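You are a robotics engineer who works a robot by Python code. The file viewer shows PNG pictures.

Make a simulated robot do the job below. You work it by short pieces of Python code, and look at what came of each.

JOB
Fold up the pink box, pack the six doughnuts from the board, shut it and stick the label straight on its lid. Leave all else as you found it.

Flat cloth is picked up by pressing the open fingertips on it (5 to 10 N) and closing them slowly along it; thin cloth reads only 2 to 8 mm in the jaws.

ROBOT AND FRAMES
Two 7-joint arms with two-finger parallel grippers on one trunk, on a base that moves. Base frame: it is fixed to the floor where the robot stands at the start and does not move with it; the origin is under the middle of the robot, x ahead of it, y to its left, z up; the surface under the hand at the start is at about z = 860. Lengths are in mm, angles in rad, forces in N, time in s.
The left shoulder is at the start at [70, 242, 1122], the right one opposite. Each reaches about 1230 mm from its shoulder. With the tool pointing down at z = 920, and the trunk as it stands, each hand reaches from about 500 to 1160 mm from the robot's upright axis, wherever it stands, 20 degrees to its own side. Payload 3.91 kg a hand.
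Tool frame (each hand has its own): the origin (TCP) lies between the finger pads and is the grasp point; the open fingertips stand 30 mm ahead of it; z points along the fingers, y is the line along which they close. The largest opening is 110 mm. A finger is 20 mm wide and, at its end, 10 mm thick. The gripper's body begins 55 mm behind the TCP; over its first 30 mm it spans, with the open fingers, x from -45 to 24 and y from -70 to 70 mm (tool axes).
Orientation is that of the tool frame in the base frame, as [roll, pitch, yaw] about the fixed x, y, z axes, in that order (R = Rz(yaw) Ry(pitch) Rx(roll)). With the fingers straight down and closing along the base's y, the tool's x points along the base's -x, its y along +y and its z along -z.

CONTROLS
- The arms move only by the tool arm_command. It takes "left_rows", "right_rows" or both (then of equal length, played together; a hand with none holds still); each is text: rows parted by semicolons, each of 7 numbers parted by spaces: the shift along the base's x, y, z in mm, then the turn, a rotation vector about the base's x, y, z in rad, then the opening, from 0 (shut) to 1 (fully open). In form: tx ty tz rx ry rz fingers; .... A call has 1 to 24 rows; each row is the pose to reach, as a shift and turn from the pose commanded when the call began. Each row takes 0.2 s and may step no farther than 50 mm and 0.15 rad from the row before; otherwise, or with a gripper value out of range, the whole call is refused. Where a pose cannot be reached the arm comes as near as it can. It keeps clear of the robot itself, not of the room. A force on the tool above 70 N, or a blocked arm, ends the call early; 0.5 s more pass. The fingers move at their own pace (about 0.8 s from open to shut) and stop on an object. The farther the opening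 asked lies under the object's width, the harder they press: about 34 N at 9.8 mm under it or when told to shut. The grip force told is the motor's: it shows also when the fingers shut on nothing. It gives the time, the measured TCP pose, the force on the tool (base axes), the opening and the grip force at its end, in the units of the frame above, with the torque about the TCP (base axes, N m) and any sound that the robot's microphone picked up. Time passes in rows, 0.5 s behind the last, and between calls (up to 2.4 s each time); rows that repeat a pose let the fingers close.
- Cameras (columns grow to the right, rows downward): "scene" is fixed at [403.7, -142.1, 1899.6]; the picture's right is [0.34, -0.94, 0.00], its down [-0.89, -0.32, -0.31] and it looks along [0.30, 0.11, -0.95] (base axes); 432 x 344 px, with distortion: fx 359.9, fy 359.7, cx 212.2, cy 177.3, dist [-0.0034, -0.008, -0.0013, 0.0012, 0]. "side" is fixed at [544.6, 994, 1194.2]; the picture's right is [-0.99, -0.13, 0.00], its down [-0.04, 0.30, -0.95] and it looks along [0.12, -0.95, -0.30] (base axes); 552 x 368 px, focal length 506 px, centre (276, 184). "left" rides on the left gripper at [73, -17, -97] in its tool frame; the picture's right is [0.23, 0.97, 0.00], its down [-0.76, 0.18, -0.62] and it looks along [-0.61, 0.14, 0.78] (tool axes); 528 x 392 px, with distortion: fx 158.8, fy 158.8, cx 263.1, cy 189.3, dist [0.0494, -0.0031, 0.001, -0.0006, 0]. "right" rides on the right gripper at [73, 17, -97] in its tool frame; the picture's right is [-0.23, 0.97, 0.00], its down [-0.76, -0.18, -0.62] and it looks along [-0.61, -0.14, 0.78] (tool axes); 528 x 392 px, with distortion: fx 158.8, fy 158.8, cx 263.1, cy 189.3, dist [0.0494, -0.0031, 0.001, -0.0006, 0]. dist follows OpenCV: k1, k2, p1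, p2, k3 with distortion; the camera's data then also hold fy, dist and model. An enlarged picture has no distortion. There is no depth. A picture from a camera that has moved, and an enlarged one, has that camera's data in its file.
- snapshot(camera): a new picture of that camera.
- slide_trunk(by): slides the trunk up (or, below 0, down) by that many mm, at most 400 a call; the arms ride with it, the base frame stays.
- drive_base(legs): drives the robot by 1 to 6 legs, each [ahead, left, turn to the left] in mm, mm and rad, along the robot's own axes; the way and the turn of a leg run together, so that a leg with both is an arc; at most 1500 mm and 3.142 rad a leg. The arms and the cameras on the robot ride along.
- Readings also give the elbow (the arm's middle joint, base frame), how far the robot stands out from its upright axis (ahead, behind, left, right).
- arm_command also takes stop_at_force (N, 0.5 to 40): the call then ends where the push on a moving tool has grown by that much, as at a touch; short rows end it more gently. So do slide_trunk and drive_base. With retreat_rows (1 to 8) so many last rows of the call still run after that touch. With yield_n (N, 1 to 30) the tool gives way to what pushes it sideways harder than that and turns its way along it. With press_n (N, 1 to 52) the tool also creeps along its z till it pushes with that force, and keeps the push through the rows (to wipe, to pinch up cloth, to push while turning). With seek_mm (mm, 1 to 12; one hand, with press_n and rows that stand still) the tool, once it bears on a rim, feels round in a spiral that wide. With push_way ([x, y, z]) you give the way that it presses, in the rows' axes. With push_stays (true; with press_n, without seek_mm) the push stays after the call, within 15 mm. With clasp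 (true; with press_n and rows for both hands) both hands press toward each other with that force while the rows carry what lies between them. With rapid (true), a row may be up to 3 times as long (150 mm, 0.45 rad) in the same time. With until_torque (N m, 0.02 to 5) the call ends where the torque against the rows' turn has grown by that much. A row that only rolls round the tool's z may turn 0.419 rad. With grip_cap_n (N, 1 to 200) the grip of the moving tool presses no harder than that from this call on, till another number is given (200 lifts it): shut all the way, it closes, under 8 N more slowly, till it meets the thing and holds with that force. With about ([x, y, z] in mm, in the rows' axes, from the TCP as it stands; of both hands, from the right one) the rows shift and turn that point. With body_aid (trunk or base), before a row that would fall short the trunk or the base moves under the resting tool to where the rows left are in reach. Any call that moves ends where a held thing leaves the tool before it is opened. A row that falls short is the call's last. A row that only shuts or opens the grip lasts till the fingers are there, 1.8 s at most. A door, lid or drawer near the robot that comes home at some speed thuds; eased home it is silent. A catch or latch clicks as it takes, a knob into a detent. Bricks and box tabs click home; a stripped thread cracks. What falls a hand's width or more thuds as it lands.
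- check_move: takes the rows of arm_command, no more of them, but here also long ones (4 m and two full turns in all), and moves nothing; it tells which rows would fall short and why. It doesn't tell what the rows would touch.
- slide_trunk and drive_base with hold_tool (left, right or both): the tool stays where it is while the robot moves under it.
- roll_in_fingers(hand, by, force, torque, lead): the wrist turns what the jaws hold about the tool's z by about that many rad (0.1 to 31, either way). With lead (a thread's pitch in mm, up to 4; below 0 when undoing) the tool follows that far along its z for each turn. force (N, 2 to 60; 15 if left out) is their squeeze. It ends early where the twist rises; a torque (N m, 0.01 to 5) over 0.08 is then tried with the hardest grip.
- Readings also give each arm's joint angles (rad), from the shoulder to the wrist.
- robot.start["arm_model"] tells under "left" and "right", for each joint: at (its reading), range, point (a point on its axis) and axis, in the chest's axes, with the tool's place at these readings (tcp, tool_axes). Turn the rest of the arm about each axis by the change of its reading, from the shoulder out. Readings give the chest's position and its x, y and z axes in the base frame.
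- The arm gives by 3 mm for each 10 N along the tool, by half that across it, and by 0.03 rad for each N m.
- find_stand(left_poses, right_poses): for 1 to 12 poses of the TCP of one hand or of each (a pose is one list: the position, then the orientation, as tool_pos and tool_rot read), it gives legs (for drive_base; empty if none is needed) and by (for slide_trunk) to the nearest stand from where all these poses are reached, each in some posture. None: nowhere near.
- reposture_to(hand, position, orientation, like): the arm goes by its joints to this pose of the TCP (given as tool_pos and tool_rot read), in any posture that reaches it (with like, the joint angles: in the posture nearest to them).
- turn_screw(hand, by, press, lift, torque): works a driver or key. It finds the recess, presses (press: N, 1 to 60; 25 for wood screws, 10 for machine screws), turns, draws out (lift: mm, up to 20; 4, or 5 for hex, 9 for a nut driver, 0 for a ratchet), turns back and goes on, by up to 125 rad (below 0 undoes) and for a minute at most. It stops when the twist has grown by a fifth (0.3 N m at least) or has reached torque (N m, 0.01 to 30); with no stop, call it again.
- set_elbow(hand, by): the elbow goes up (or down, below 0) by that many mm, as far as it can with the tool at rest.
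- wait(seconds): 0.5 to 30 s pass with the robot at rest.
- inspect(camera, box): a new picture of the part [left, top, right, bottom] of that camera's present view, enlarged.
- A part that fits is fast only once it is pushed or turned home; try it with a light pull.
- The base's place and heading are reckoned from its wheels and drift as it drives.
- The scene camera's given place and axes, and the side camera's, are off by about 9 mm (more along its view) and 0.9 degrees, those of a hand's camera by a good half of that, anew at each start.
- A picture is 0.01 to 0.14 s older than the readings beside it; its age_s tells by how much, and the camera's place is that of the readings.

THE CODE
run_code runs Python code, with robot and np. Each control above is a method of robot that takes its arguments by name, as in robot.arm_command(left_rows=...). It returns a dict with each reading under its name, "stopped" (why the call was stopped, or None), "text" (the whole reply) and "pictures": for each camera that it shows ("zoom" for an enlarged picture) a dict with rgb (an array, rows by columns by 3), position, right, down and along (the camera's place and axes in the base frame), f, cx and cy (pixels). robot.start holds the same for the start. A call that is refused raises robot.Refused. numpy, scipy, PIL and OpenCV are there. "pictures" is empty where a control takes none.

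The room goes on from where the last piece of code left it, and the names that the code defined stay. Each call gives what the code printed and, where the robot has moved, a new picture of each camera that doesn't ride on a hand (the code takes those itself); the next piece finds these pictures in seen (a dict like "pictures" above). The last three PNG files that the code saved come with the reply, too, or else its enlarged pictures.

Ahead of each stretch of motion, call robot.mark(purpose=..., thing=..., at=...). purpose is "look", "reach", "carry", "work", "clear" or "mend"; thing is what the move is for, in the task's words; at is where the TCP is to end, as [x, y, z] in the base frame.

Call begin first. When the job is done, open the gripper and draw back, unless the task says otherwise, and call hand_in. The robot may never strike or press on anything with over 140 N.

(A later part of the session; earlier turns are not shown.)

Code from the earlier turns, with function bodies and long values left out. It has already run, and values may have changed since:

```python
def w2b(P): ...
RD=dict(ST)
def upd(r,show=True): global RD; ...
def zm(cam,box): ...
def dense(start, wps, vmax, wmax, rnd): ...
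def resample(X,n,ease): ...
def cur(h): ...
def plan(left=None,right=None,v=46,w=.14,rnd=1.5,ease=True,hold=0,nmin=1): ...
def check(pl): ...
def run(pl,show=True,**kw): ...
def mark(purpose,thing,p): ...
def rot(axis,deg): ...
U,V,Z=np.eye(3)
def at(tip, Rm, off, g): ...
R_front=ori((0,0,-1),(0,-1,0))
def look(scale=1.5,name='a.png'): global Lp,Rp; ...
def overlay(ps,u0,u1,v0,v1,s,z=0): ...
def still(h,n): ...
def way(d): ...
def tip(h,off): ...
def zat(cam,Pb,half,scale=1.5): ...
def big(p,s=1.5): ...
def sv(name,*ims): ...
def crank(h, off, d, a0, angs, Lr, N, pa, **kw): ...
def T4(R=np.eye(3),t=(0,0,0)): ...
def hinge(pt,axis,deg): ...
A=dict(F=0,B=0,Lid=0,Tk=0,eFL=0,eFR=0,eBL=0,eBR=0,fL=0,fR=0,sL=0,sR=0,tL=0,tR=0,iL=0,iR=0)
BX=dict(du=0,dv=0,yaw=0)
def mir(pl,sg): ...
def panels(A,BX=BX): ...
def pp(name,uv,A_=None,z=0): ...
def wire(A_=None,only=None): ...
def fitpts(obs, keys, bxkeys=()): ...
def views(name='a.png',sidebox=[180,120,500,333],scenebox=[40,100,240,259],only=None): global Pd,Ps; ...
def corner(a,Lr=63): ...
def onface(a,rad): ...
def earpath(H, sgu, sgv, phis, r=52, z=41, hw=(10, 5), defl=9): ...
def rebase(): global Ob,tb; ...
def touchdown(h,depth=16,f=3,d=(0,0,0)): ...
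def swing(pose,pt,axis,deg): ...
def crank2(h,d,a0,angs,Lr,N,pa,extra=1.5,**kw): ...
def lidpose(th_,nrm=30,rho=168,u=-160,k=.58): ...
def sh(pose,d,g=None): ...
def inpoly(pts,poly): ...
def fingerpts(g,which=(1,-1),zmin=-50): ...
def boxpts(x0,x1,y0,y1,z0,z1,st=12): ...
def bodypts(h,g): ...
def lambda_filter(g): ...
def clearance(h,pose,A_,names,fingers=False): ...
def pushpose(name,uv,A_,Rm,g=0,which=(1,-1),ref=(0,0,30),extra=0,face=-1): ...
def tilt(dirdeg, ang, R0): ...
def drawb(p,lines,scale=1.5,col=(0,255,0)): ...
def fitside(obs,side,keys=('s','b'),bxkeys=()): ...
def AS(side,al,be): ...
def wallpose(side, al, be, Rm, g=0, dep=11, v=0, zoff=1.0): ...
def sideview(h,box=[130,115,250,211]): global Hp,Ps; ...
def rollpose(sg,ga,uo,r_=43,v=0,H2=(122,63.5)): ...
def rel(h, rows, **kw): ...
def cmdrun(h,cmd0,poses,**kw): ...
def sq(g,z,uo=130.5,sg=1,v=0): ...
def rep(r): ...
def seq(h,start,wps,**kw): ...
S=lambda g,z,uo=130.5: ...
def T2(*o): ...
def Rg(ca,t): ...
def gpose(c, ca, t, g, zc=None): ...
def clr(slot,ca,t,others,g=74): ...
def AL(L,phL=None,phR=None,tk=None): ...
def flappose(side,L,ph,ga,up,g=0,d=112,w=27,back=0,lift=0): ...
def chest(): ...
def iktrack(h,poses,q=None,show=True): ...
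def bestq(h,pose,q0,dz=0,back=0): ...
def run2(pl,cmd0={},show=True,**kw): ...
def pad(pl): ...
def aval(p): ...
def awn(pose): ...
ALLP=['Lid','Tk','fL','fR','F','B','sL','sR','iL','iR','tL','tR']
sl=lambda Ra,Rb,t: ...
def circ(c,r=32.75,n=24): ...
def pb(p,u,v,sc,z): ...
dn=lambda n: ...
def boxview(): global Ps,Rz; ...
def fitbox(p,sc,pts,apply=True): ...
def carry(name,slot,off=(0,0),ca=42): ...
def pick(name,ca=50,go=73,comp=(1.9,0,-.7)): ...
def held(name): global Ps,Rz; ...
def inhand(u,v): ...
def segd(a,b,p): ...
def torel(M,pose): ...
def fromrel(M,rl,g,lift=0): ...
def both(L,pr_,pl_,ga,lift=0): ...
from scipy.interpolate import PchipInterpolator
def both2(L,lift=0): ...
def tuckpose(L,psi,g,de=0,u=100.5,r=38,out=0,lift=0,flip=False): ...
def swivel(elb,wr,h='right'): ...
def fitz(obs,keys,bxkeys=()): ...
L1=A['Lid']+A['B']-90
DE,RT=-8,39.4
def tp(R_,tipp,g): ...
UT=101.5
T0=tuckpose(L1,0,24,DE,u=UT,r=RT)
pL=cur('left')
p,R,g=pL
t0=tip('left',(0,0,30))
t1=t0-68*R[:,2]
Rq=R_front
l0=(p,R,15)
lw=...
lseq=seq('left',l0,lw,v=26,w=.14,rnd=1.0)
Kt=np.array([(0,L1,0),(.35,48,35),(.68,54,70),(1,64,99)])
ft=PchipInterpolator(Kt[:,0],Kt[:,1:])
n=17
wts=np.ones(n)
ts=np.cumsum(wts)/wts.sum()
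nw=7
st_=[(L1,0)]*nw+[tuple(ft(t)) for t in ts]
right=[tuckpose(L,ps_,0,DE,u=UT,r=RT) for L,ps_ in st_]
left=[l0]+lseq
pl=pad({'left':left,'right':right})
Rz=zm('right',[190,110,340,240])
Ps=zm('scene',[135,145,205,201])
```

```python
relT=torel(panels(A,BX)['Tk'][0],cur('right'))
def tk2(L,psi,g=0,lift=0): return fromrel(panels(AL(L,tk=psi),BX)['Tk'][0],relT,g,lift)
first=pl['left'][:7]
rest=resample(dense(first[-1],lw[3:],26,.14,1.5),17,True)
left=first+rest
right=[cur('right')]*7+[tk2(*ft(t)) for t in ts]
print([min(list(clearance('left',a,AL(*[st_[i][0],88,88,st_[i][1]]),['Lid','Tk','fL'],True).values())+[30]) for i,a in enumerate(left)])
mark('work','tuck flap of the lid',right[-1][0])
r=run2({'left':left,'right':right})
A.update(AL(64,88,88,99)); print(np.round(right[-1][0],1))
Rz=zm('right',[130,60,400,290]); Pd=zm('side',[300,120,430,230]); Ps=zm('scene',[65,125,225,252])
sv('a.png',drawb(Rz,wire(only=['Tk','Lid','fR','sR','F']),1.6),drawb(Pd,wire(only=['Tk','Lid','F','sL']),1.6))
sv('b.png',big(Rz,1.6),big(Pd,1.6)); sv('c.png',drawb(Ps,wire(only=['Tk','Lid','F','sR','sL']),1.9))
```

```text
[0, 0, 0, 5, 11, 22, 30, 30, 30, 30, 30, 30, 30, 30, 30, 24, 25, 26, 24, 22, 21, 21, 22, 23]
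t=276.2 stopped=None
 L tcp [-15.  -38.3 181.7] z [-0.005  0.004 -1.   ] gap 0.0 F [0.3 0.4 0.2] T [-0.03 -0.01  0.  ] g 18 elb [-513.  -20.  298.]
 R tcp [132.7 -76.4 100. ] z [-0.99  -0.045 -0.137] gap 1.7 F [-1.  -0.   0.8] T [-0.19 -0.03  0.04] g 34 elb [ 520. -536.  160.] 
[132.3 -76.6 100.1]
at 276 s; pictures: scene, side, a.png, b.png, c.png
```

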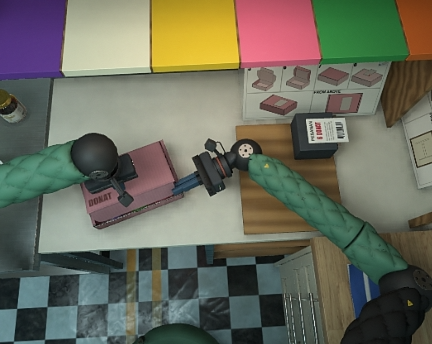

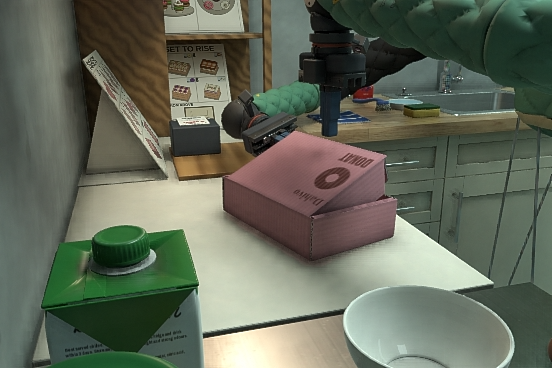

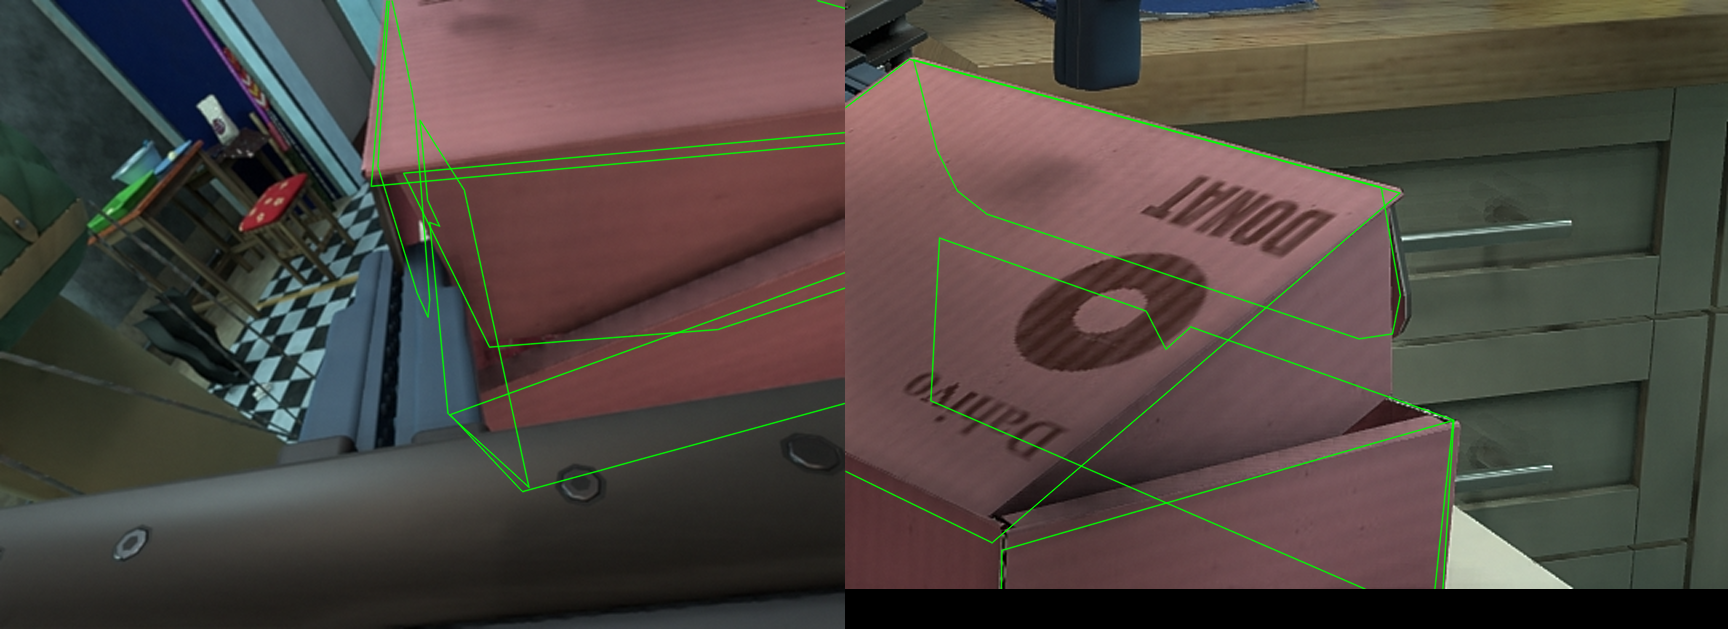

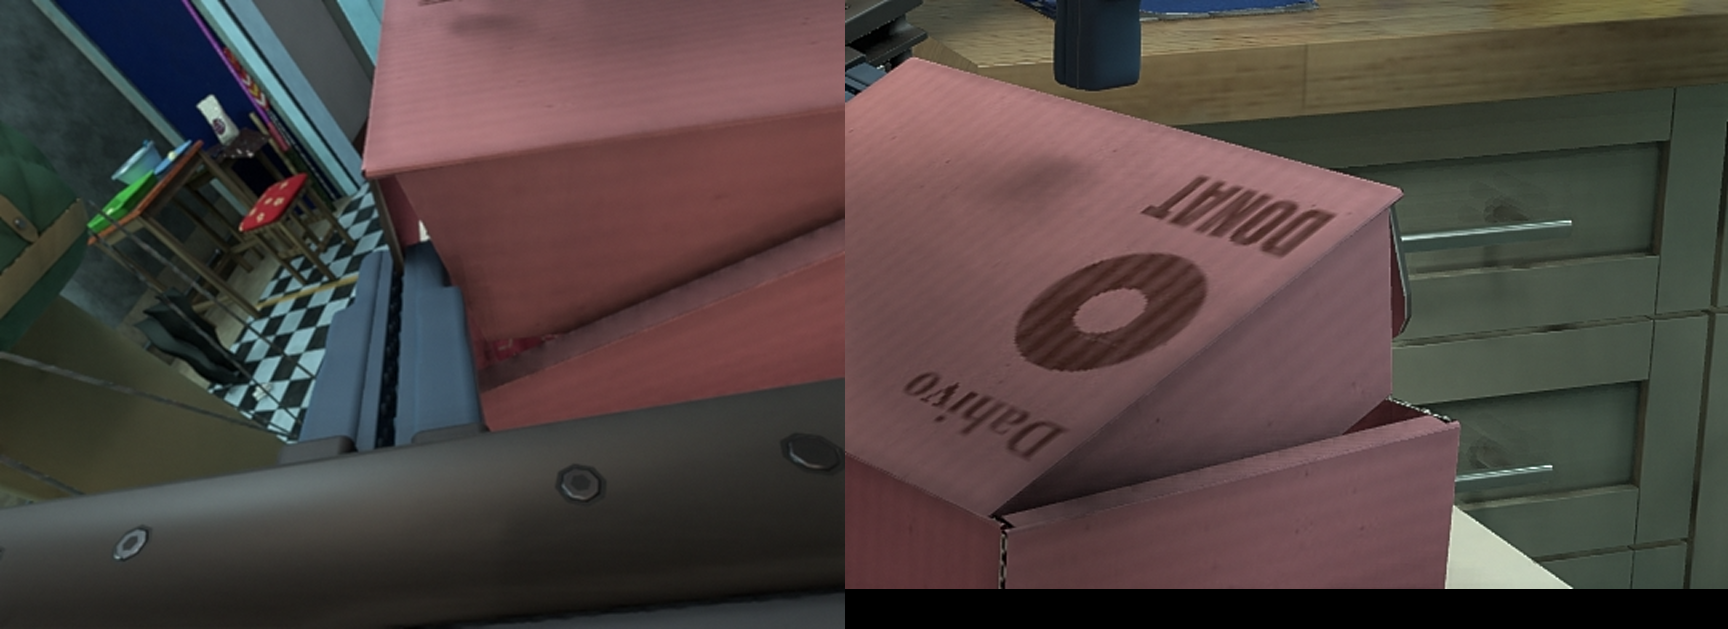

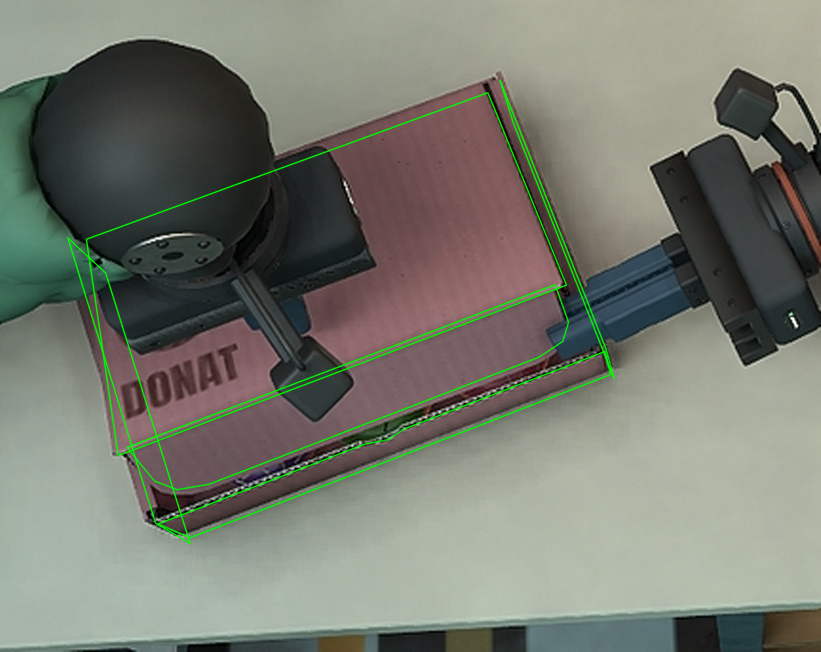

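```python
Lz=zm('left',[130,60,400,260]); Pd=zm('side',[350,150,410,215]); Ps=zm('scene',[85,185,190,240])
sv('a.png',big(Lz,1.7),big(Pd,1.7)); sv('b.png',big(Ps,3))
Rz=zm('right',[225,110,325,230]); sv('c.png',big(Rz,1.8))
print(w2b(Lz['position']),w2b(Ps['position']),w2b(Pd['position']))
```

```text
[   4.132 -113.086  281.324] [  96.922 -361.934 1024.934] [-640.818  499.638  331.677]
at 276 s; pictures: a.png, b.png, c.png
```

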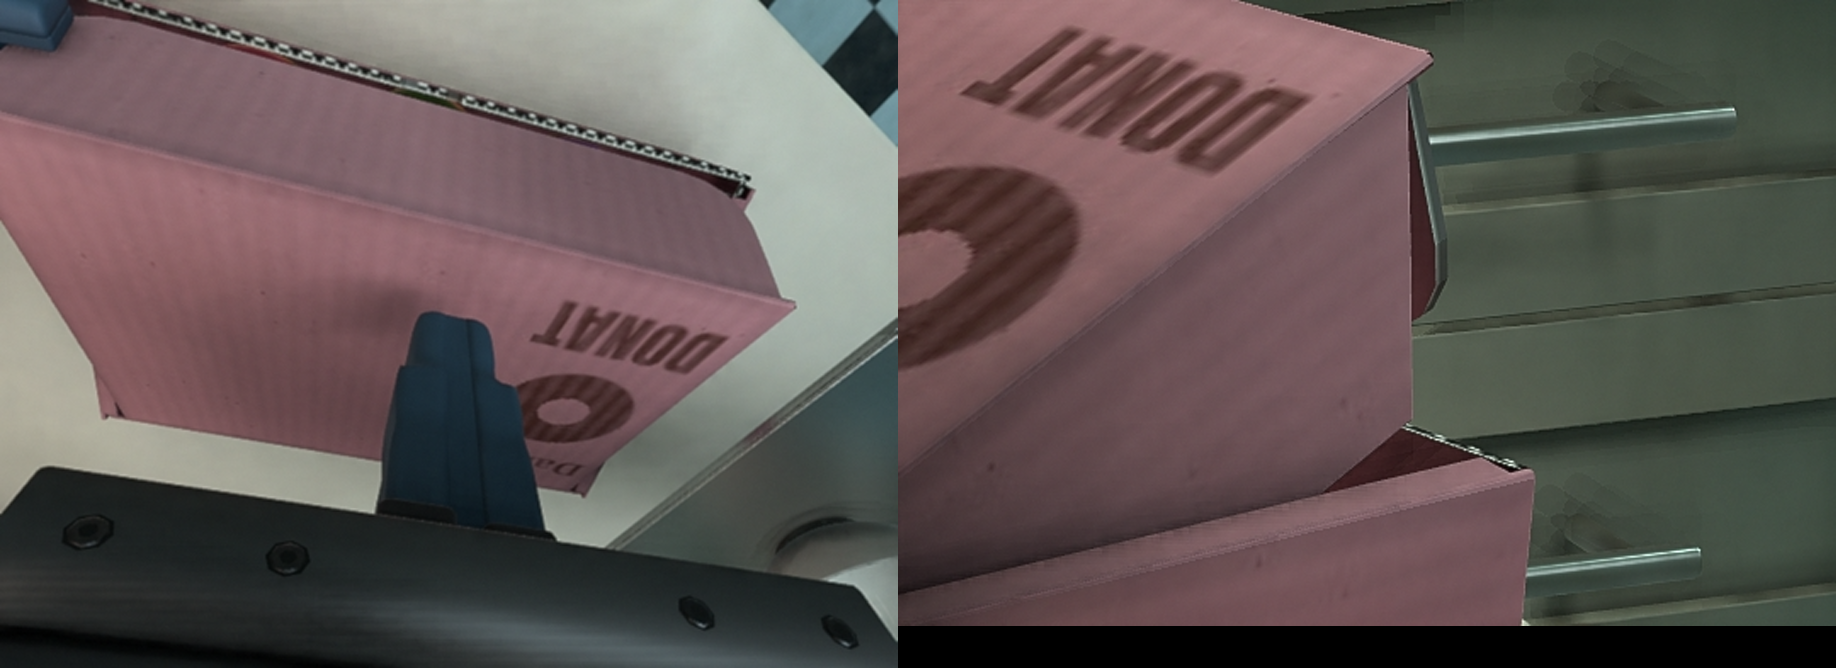

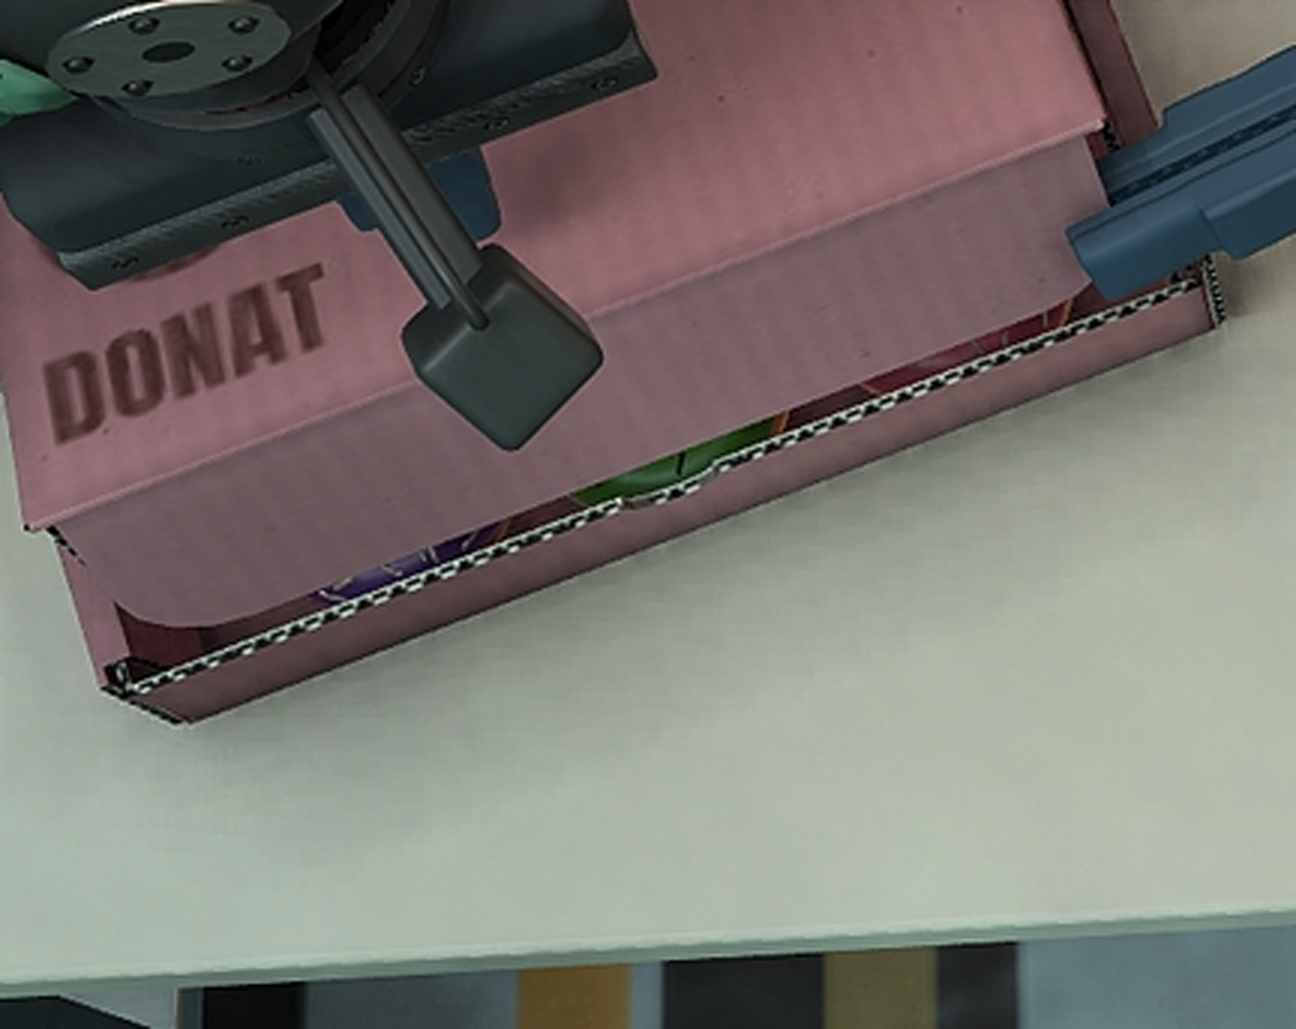

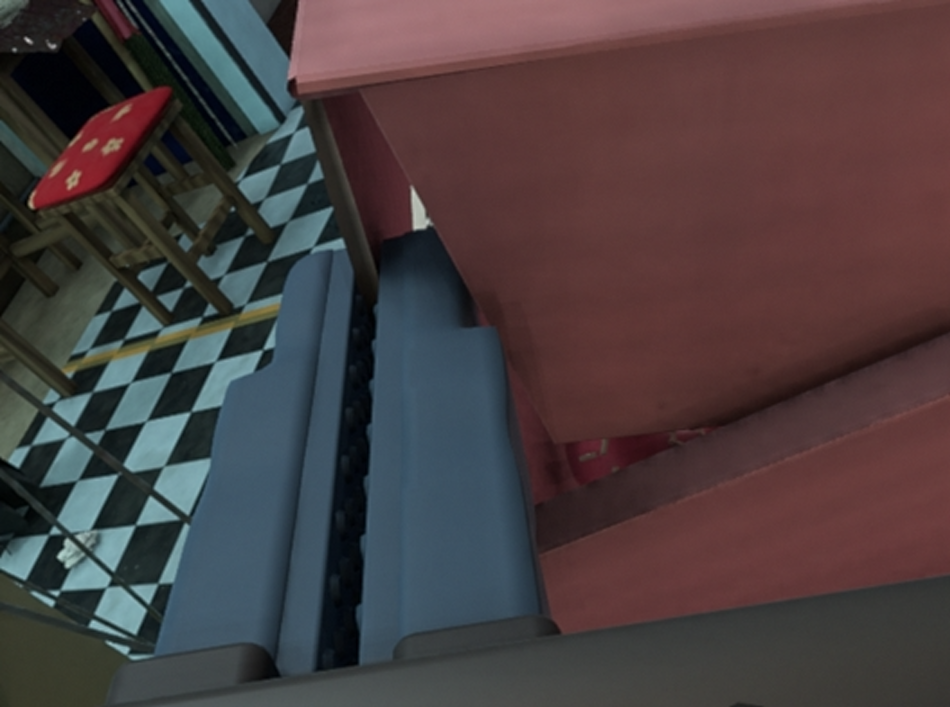

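```python
Pd=zm('side',[215,160,335,270]); sv('a.png',drawb(Pd,[[(-129.5,85.5,-1.5),(-129.5,85.5,63)],[(129.5,85.5,-1.5),(129.5,85.5,63)],[(-129.5,85.5,-1.5),(129.5,85.5,-1.5)]],1.8))
Rb=tilt(90,13,R_front)
def bs(v,z,g=80,u=58): return at((u,v,z),Rb,(10,0,30),g)
lw=[tp(sl(R_front,Rb,.5),(25,60,138),40),bs(108,95),bs(102,30),bs(94,8.5),bs(86,8.5)]
left=seq('left',cur('left'),lw,v=30,w=.1,rnd=1.0)+[bs(83.5,8.5),bs(81,8.5),bs(79,8.5),bs(79,8.5)]
for a in left: print(np.round(a[0]),round(a[2]),clearance('left',a,A,ALLP,True),round(awn(a)))
rc=check({'left':left}); iktrack('left',left[::4]);
```

```text
[-10. -26. 180.] 5 {'Lid': 26} 68
[ -0.  -0. 177.] 15 {} 43
[ 10.  25. 173.] 25 {} 25
[ 20.  50. 170.] 35 {} 19
[ 30.  73. 161.] 46 {} 28
[ 41.  93. 146.] 59 {} 44
[ 52. 113. 130.] 73 {} 61
[ 58. 123. 110.] 80 {} 82
[ 58. 121.  83.] 80 {'B': 20, 'Lid': 22, 'fR': 26, 'sR': 26, 'tR': 27, 'iR': 26} 109
[ 58. 117.  56.] 80 {'B': 16, 'Lid': 25, 'fR': 27, 'sR': 24, 'tR': 27, 'iR': 24} 136
[ 58. 109.  39.] 80 {'B': 7, 'Lid': 20, 'fR': 23, 'sR': 17, 'tR': 22, 'iR': 18} 153
[ 58. 102.  35.] 80 {'B': 1, 'Lid': 15, 'fR': 18, 'sR': 14, 'tR': 18, 'iR': 13} 156
[ 58. 100.  35.] 80 {'B': 0, 'Lid': 13, 'fR': 15, 'sR': 13, 'tR': 15, 'iR': 10} 156
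[58. 97. 35.] 80 {'B': 0, 'Lid': 10, 'fR': 13, 'sR': 13, 'tR': 13, 'iR': 9} 156
[58. 95. 35.] 80 {'B': 0, 'Lid': 8, 'fR': 11, 'sR': 13, 'tR': 12, 'iR': 7} 156
[58. 95. 35.] 80 {'B': 0, 'Lid': 8, 'fR': 11, 'sR': 13, 'tR': 12, 'iR': 7} 156
16 rows: every row is in reach
[ 1.64  0.48 -1.73  1.92  1.59 -1.43  1.68] err 0 0.00 marg 0.58 elb [-505.  -10.  440.] wrist [ -9. -24. 370.] a 598
[ 1.59  0.39 -1.71  1.59  1.71 -1.45  1.42] err 0 0.00 marg 0.55 elb [-456.   -3.  415.] wrist [ 30.  98. 349.] a 725
[ 1.46  0.3  -1.68  1.34  1.72 -1.47  1.27] err 0 0.00 marg 0.54 elb [-406.   -4.  352.] wrist [ 58. 164. 268.] a 797
[ 1.4   0.3  -1.67  1.37  1.66 -1.44  1.3 ] err 0 0.00 marg 0.56 elb [-409.   -9.  317.] wrist [ 58. 143. 221.] a 777
at 276 s; pictures: scene, side, a.png
```

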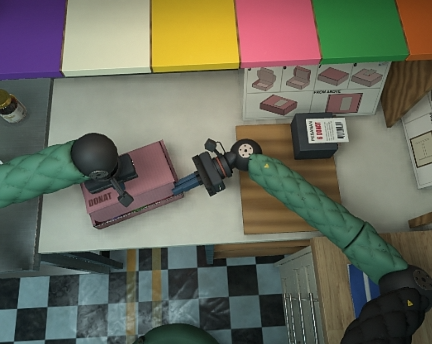

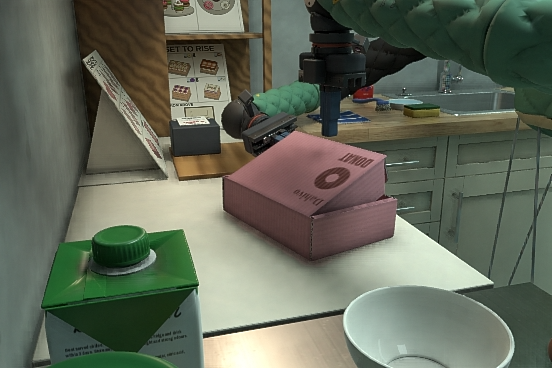

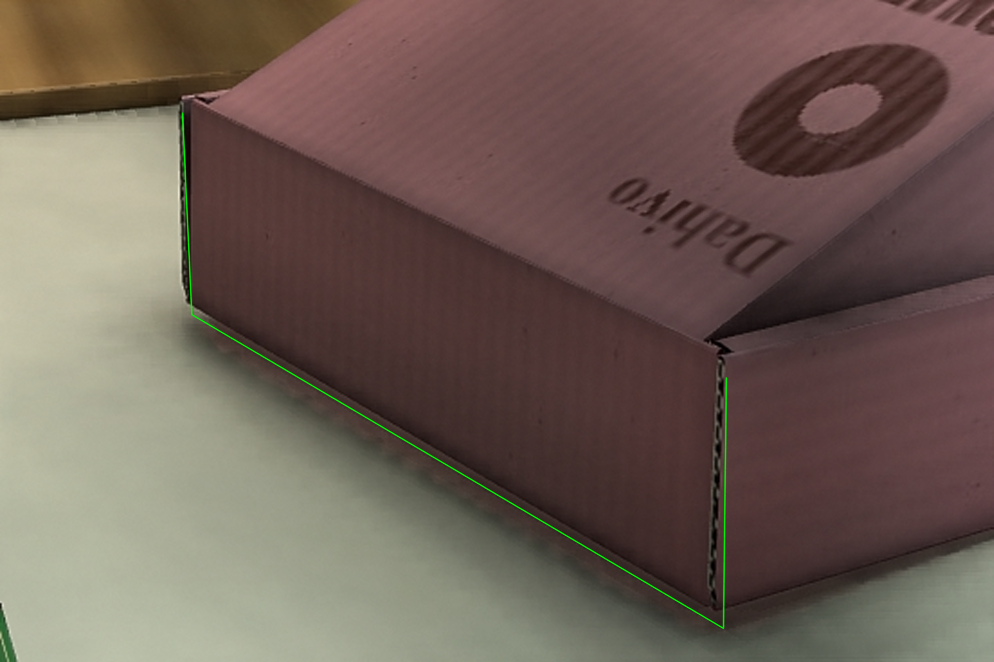

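```python
lw=[tp(sl(R_front,Rb,.5),(25,55,120),40),bs(108,88),bs(102,30),bs(95,10),bs(87.5,10)]
left=seq('left',cur('left'),lw,v=28,w=.1,rnd=1.0)+[bs(85,10),bs(82.5,10),bs(80,10),bs(79.3,10)]
print(min(round(awn(a)) for a in left),[min(list(clearance('left',a,A,ALLP,True).values())+[30]) for a in left])
mark('work','tray of the pink box',left[-1][0])
r=run2({'left':left})
print('edge',np.round(tip('left',(10,0,30)),1))
Pd=zm('side',[215,120,425,280]); Ps=zm('scene',[85,185,190,240]); Rz=zm('right',[130,60,400,290])
sv('a.png',big(Pd,1.7),big(Rz,1.6)); sv('b.png',big(Ps,3))
```

```text
34 [24, 27, 30, 30, 30, 30, 30, 30, 21, 17, 8, 2, 0, 0, 0, 0]
t=279.8 stopped=None
 L tcp [58.3 99.2 37.8] z [ 0.003 -0.22  -0.975] gap 79.7 F [-0.2  7.6 -0.6] T [ 0.24 -0.02  0.15] g 0 elb [-419.  -32.  236.]
 R tcp [132.1 -77.4 100.5] z [-0.989 -0.046 -0.139] gap 1.7 F [ 1.1 -6.8  2.4] T [ 0.02 -0.23  0.24] g 34 elb [ 519. -535.  163.] 
edge [58.3 82.9 10.7]
at 280 s; pictures: scene, side, a.png, b.png
```

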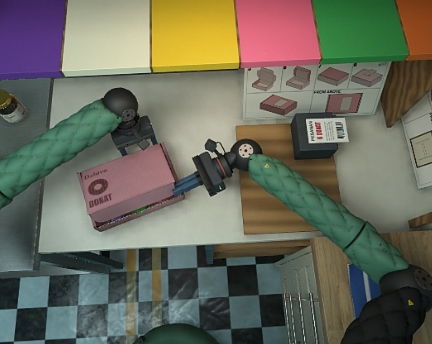

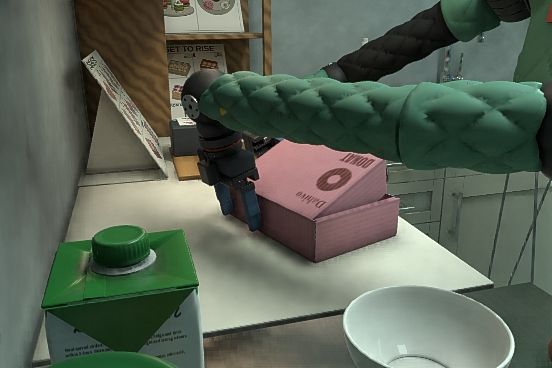

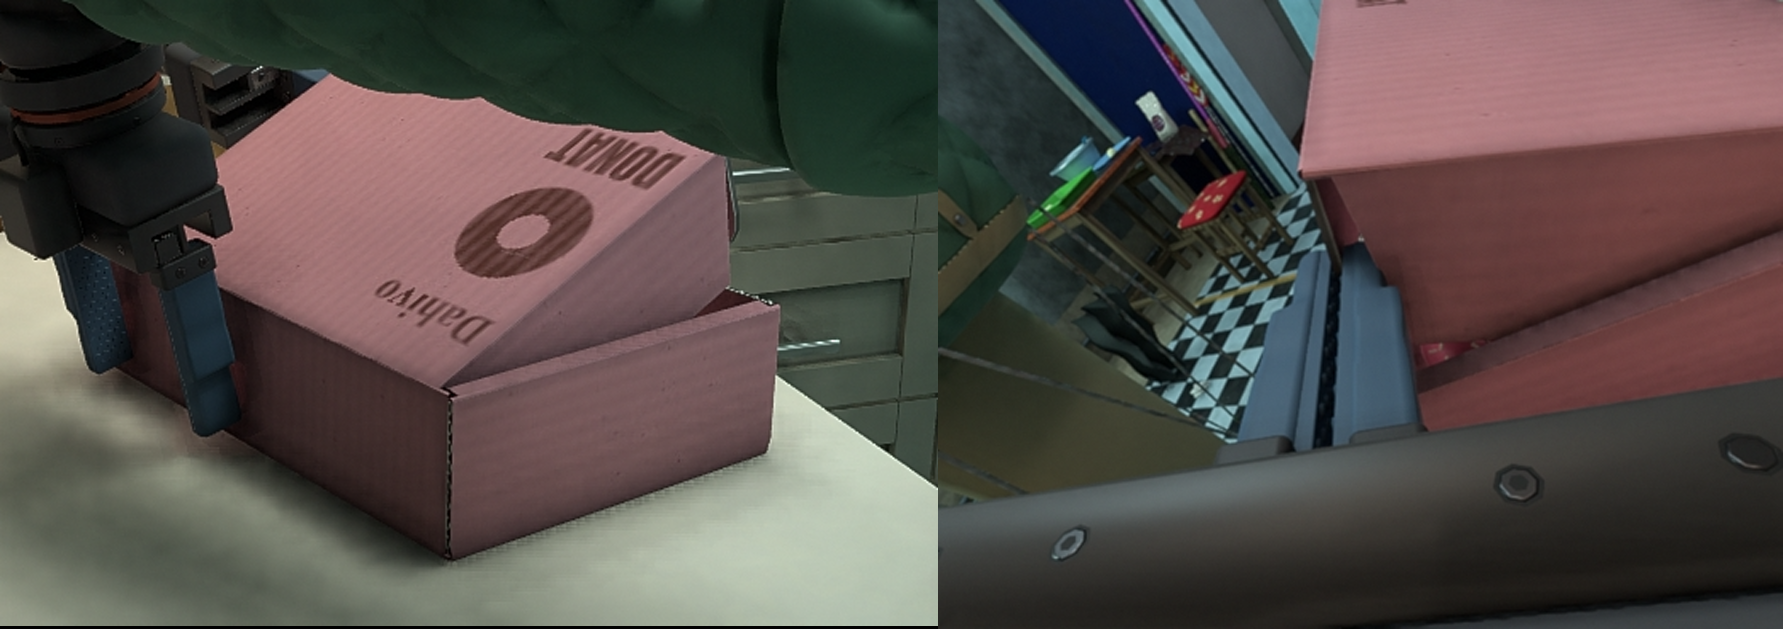

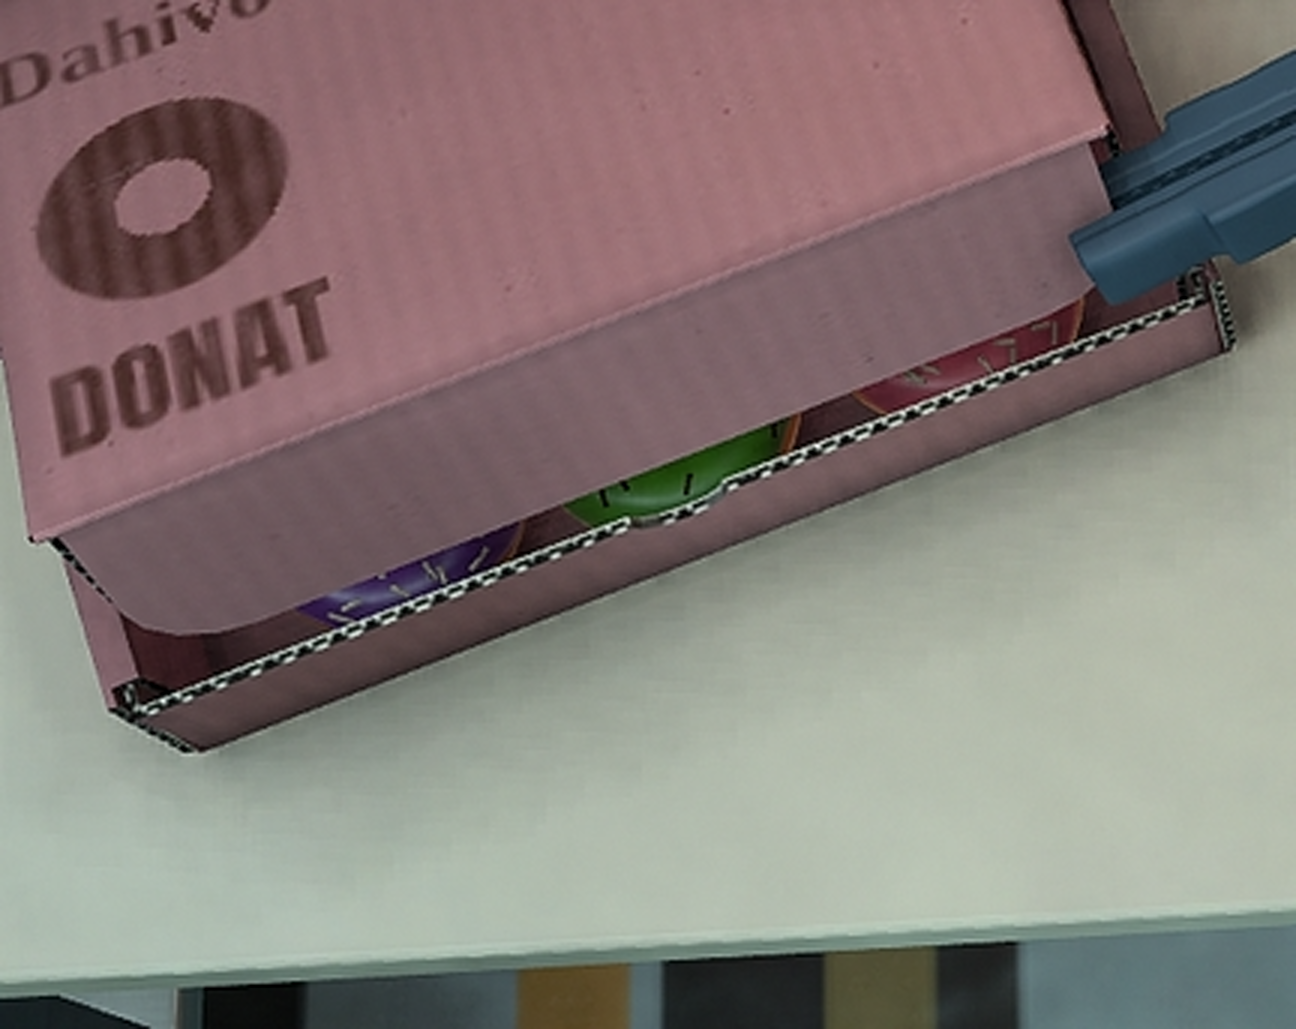

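```python
H=pp('Lid',(0,147),z=-1.5); print(H)
c0=cur('right')
for dL in(6,7,8,8.5,9):
    b=swing(c0,H,U,dL); A_=AL(64+dL,88,88,97)
    Fp=fingerpts(1.7)@b[1].T+b[0]; m=(Fp[:,0]>119)&(Fp[:,0]<131)
    print(dL,np.round(b[0],1),'tip',np.round(pp('Tk',(0,369),A_,z=-3),1),'finger low over side wall',Fp[m,2].min().round(1),'lowest',Fp[:,2].min().round(1))
angs=[.7,2,3.5,5,6.2,7.2,8,8.3]
right=[swing(c0,H,U,a) for a in angs]
mark('work','tuck flap of the lid',right[-1][0])
r=run2({'right':right})
A.update(AL(72.3,88,88,97))
Pd=zm('side',[330,150,420,220]); Ps=zm('scene',[85,185,190,240]); Rz=zm('right',[200,100,360,270])
sv('a.png',big(Pd,1.7),big(Rz,1.6)); sv('b.png',big(Ps,3))
```

```text
[ 0.    82.336 61.478]
6 [132.1 -80.6  83.6] tip [  0.  -87.   62.7] finger low over side wall 69.5 lowest 67.5
7 [132.1 -81.   80.7] tip [  0.  -87.   59.8] finger low over side wall 66.9 lowest 64.8
8 [132.1 -81.3  77.9] tip [  0.  -86.9  56.8] finger low over side wall 64.3 lowest 62.1
8.5 [132.1 -81.4  76.5] tip [  0.  -86.9  55.3] finger low over side wall 63.0 lowest 60.7
9 [132.1 -81.5  75. ] tip [  0.  -86.8  53.8] finger low over side wall 61.7 lowest 59.4
t=281.9 stopped=None
 L tcp [58.3 99.  37.8] z [ 0.003 -0.22  -0.975] gap 79.7 F [ 0.5  7.4 -1.2] T [ 0.21 -0.03  0.08] g 0 elb [-419.  -32.  236.]
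 R tcp [131.  -82.6  78.2] z [-0.989 -0.026 -0.144] gap 1.7 F [ 3.1 -6.7  3.9] T [ 0.1  -0.35  0.19] g 34 elb [ 509. -543.  150.]
at 282 s; pictures: scene, side, a.png, b.png
```

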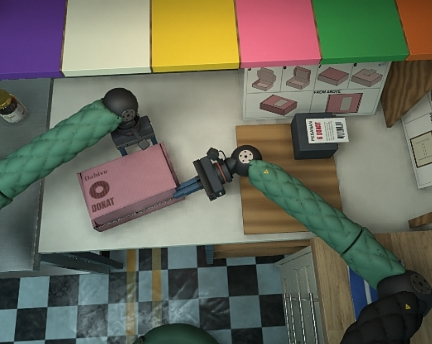

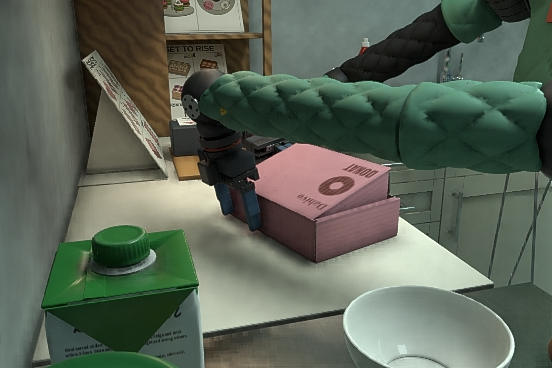

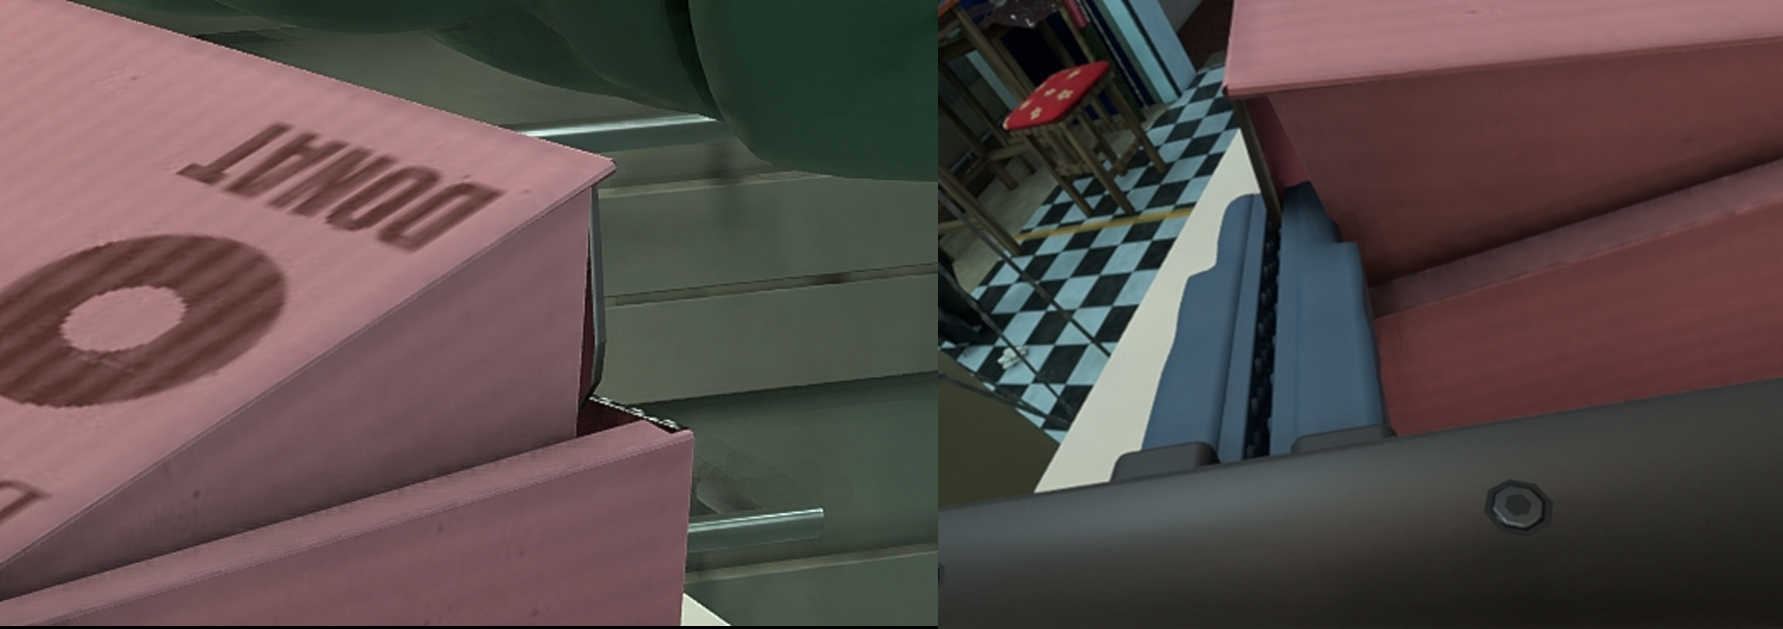

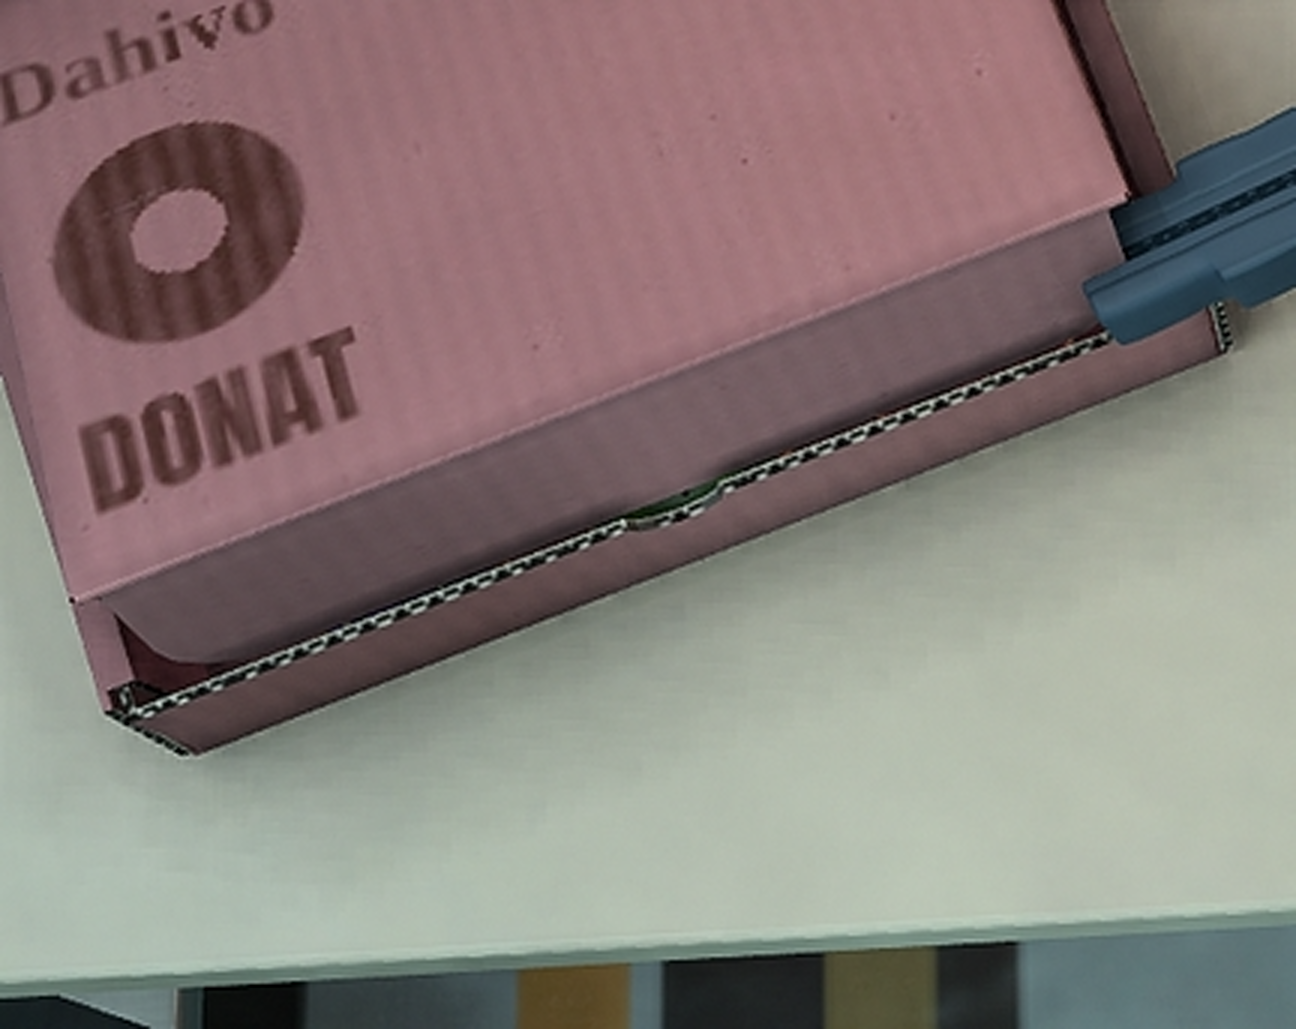

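```python
def lidpt(L,d,u=5): return pp('Lid',(u,147+d),AL(L),z=-3)
Pc_=lidpt(72,128); print(Pc_)
e0=tip('left',(10,0,30))
lw=[at(e0+[0,12,14],Rb,(10,0,30),80),at((52,101,82),Rb,(10,0,30),60),at((35,50,112),sl(Rb,R_front,.5),(10,0,30),20),at(Pc_+[0,4,18],R_front,(10,0,30),0),at(Pc_+[0,0,4],R_front,(10,0,30),0)]
left=seq('left',cur('left'),lw,v=28,w=.1,rnd=1.0)
print([min(list(clearance('left',a,A,ALLP,True).values())+[30]) for a in left],min(round(awn(a)) for a in left))
mark('reach','lid of the pink box',left[-1][0])
c=cur('left'); r=run2({'left':left},cmd0={'left':sh(c,(0,-1.2,0))})
print(np.round(tip('left',(10,0,30)),1))
r=touchdown('left',depth=9,f=3)
print(np.round(tip('left',(10,0,30)),1))
Lz=zm('left',[100,30,430,260]); Pd=zm('side',[300,130,420,220])
sv('a.png',big(Lz,1.7),big(Pd,1.7))
```

```text
[  5.    -38.935 102.459]
[5, 12, 18, 26, 30, 30, 30, 27, 22, 12, 4] 46
t=284.6 stopped=None
 L tcp [  4.4 -31.7 136.5] z [ 0.001 -0.01  -1.   ] gap 31.9 F [ 0.6  0.2 -0.4] T [0.01 0.03 0.02] g 0 elb [-500.  -27.  277.]
 R tcp [131.3 -80.5  78.4] z [-0.99  -0.021 -0.141] gap 1.7 F [-0.5 -0.8  4.1] T [-0.11 -0.15  0.  ] g 34 elb [ 514. -543.  147.] 
[  4.4 -42.  106.6]
t=285.9 stopped=stopped in row 3 (left hand): the force on the tool changed by as much as was asked; the commanded pose now lies on the row's line, as far along as the tool got
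 L tcp [  3.1 -30.3 131.5] z [-0.005 -0.013 -1.   ] gap 0.1 F [0.1 0.6 0.8] T [ 0.   -0.01  0.01] g 0 elb [-498.  -25.  276.]
 R tcp [131.4 -80.3  78.5] z [-0.99  -0.022 -0.14 ] gap 1.7 F [-0.  -1.2  0.2] T [-0.14 -0.13 -0.02] g 34 elb [ 514. -543.  147.] 
[  3.  -40.7 101.6]
at 286 s; pictures: scene, side, a.png
```

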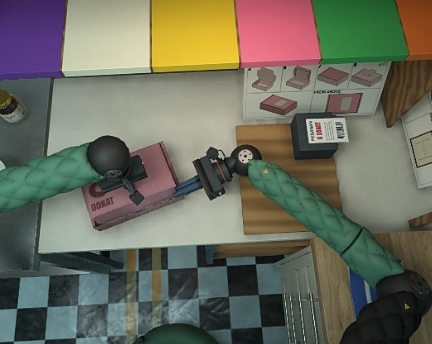

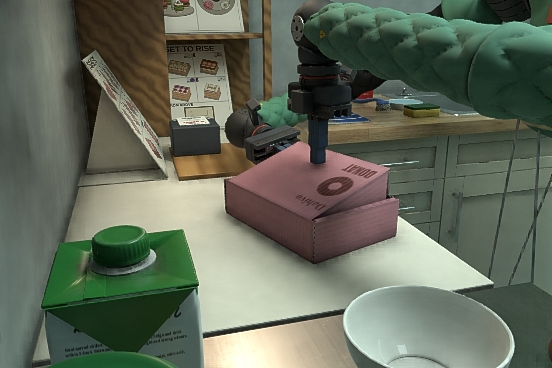

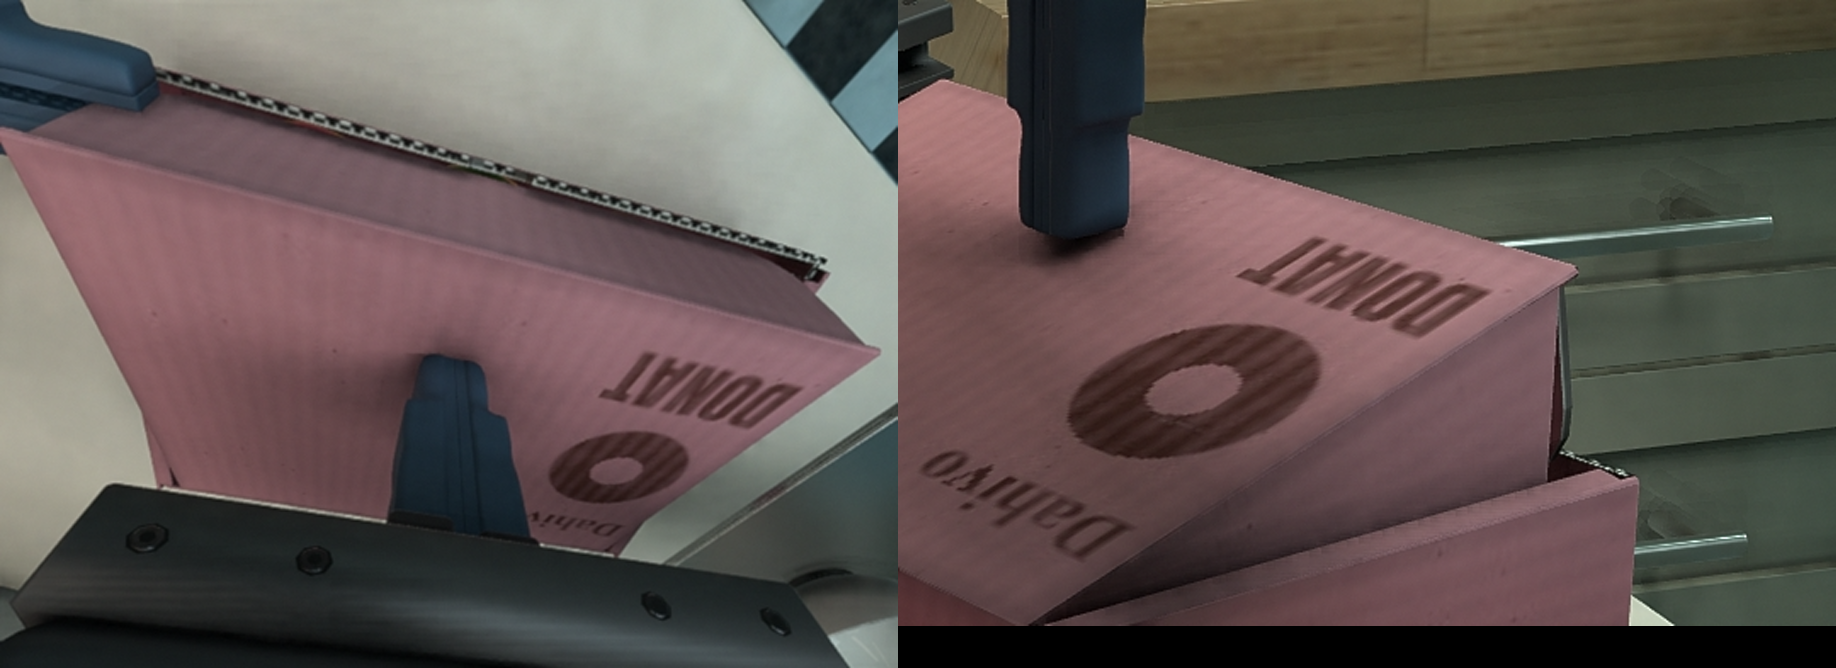

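```python
cL=cur('left'); cR=cur('right'); e0=tip('left',(10,0,30))
H=np.array([0,84,61.5])
def lp(a):
    e=H+rot(U,a)@(e0-H); return sh(cL,e-e0)
angs=[0,.8,1.8,2.8,4.2,6.2,8.5,11,13.3,15.3,17,18.3,19]
outs=[0,0,4,12,24,38,50,58,62,62,62,62,62]
left=[lp(a) for a in angs]
right=[(cR[0]-o*cR[1][:,2]+[0,-1.0*min(1,o/4),0],cR[1],6.5 if o<30 else 14) for o in outs]
print(np.round(left[-1][0]-[0,0,30],1))
mark('work','lid of the pink box',left[-1][0])
r=run2({'left':left,'right':right})
print(np.round(tip('left',(10,0,30)),1))
Lz=zm('left',[60,0,470,290]); Pd=zm('side',[215,150,425,290]); Ps=zm('scene',[65,130,200,237])
sv('a.png',big(Lz,1.6),big(Pd,1.7)); sv('b.png',big(Ps,2.2))
```

```text
[  3.1 -36.6  58.7]
t=289.5 stopped=None
 L tcp [  4.4 -39.   94. ] z [-0.    -0.005 -1.   ] gap 0.1 F [ 0.6 -0.5  7.2] T [ 0.02 -0.02  0.04] g 0 elb [-500.  -34.  252.]
 R tcp [191.2 -80.7  84.6] z [-0.989 -0.02  -0.144] gap 14.3 F [ 0.4 -0.3  0.8] T [0.01 0.01 0.01] g 0 elb [ 524. -560.  160.] 
[  4.4 -49.2  64.1]
at 290 s; pictures: scene, side, a.png, b.png
```

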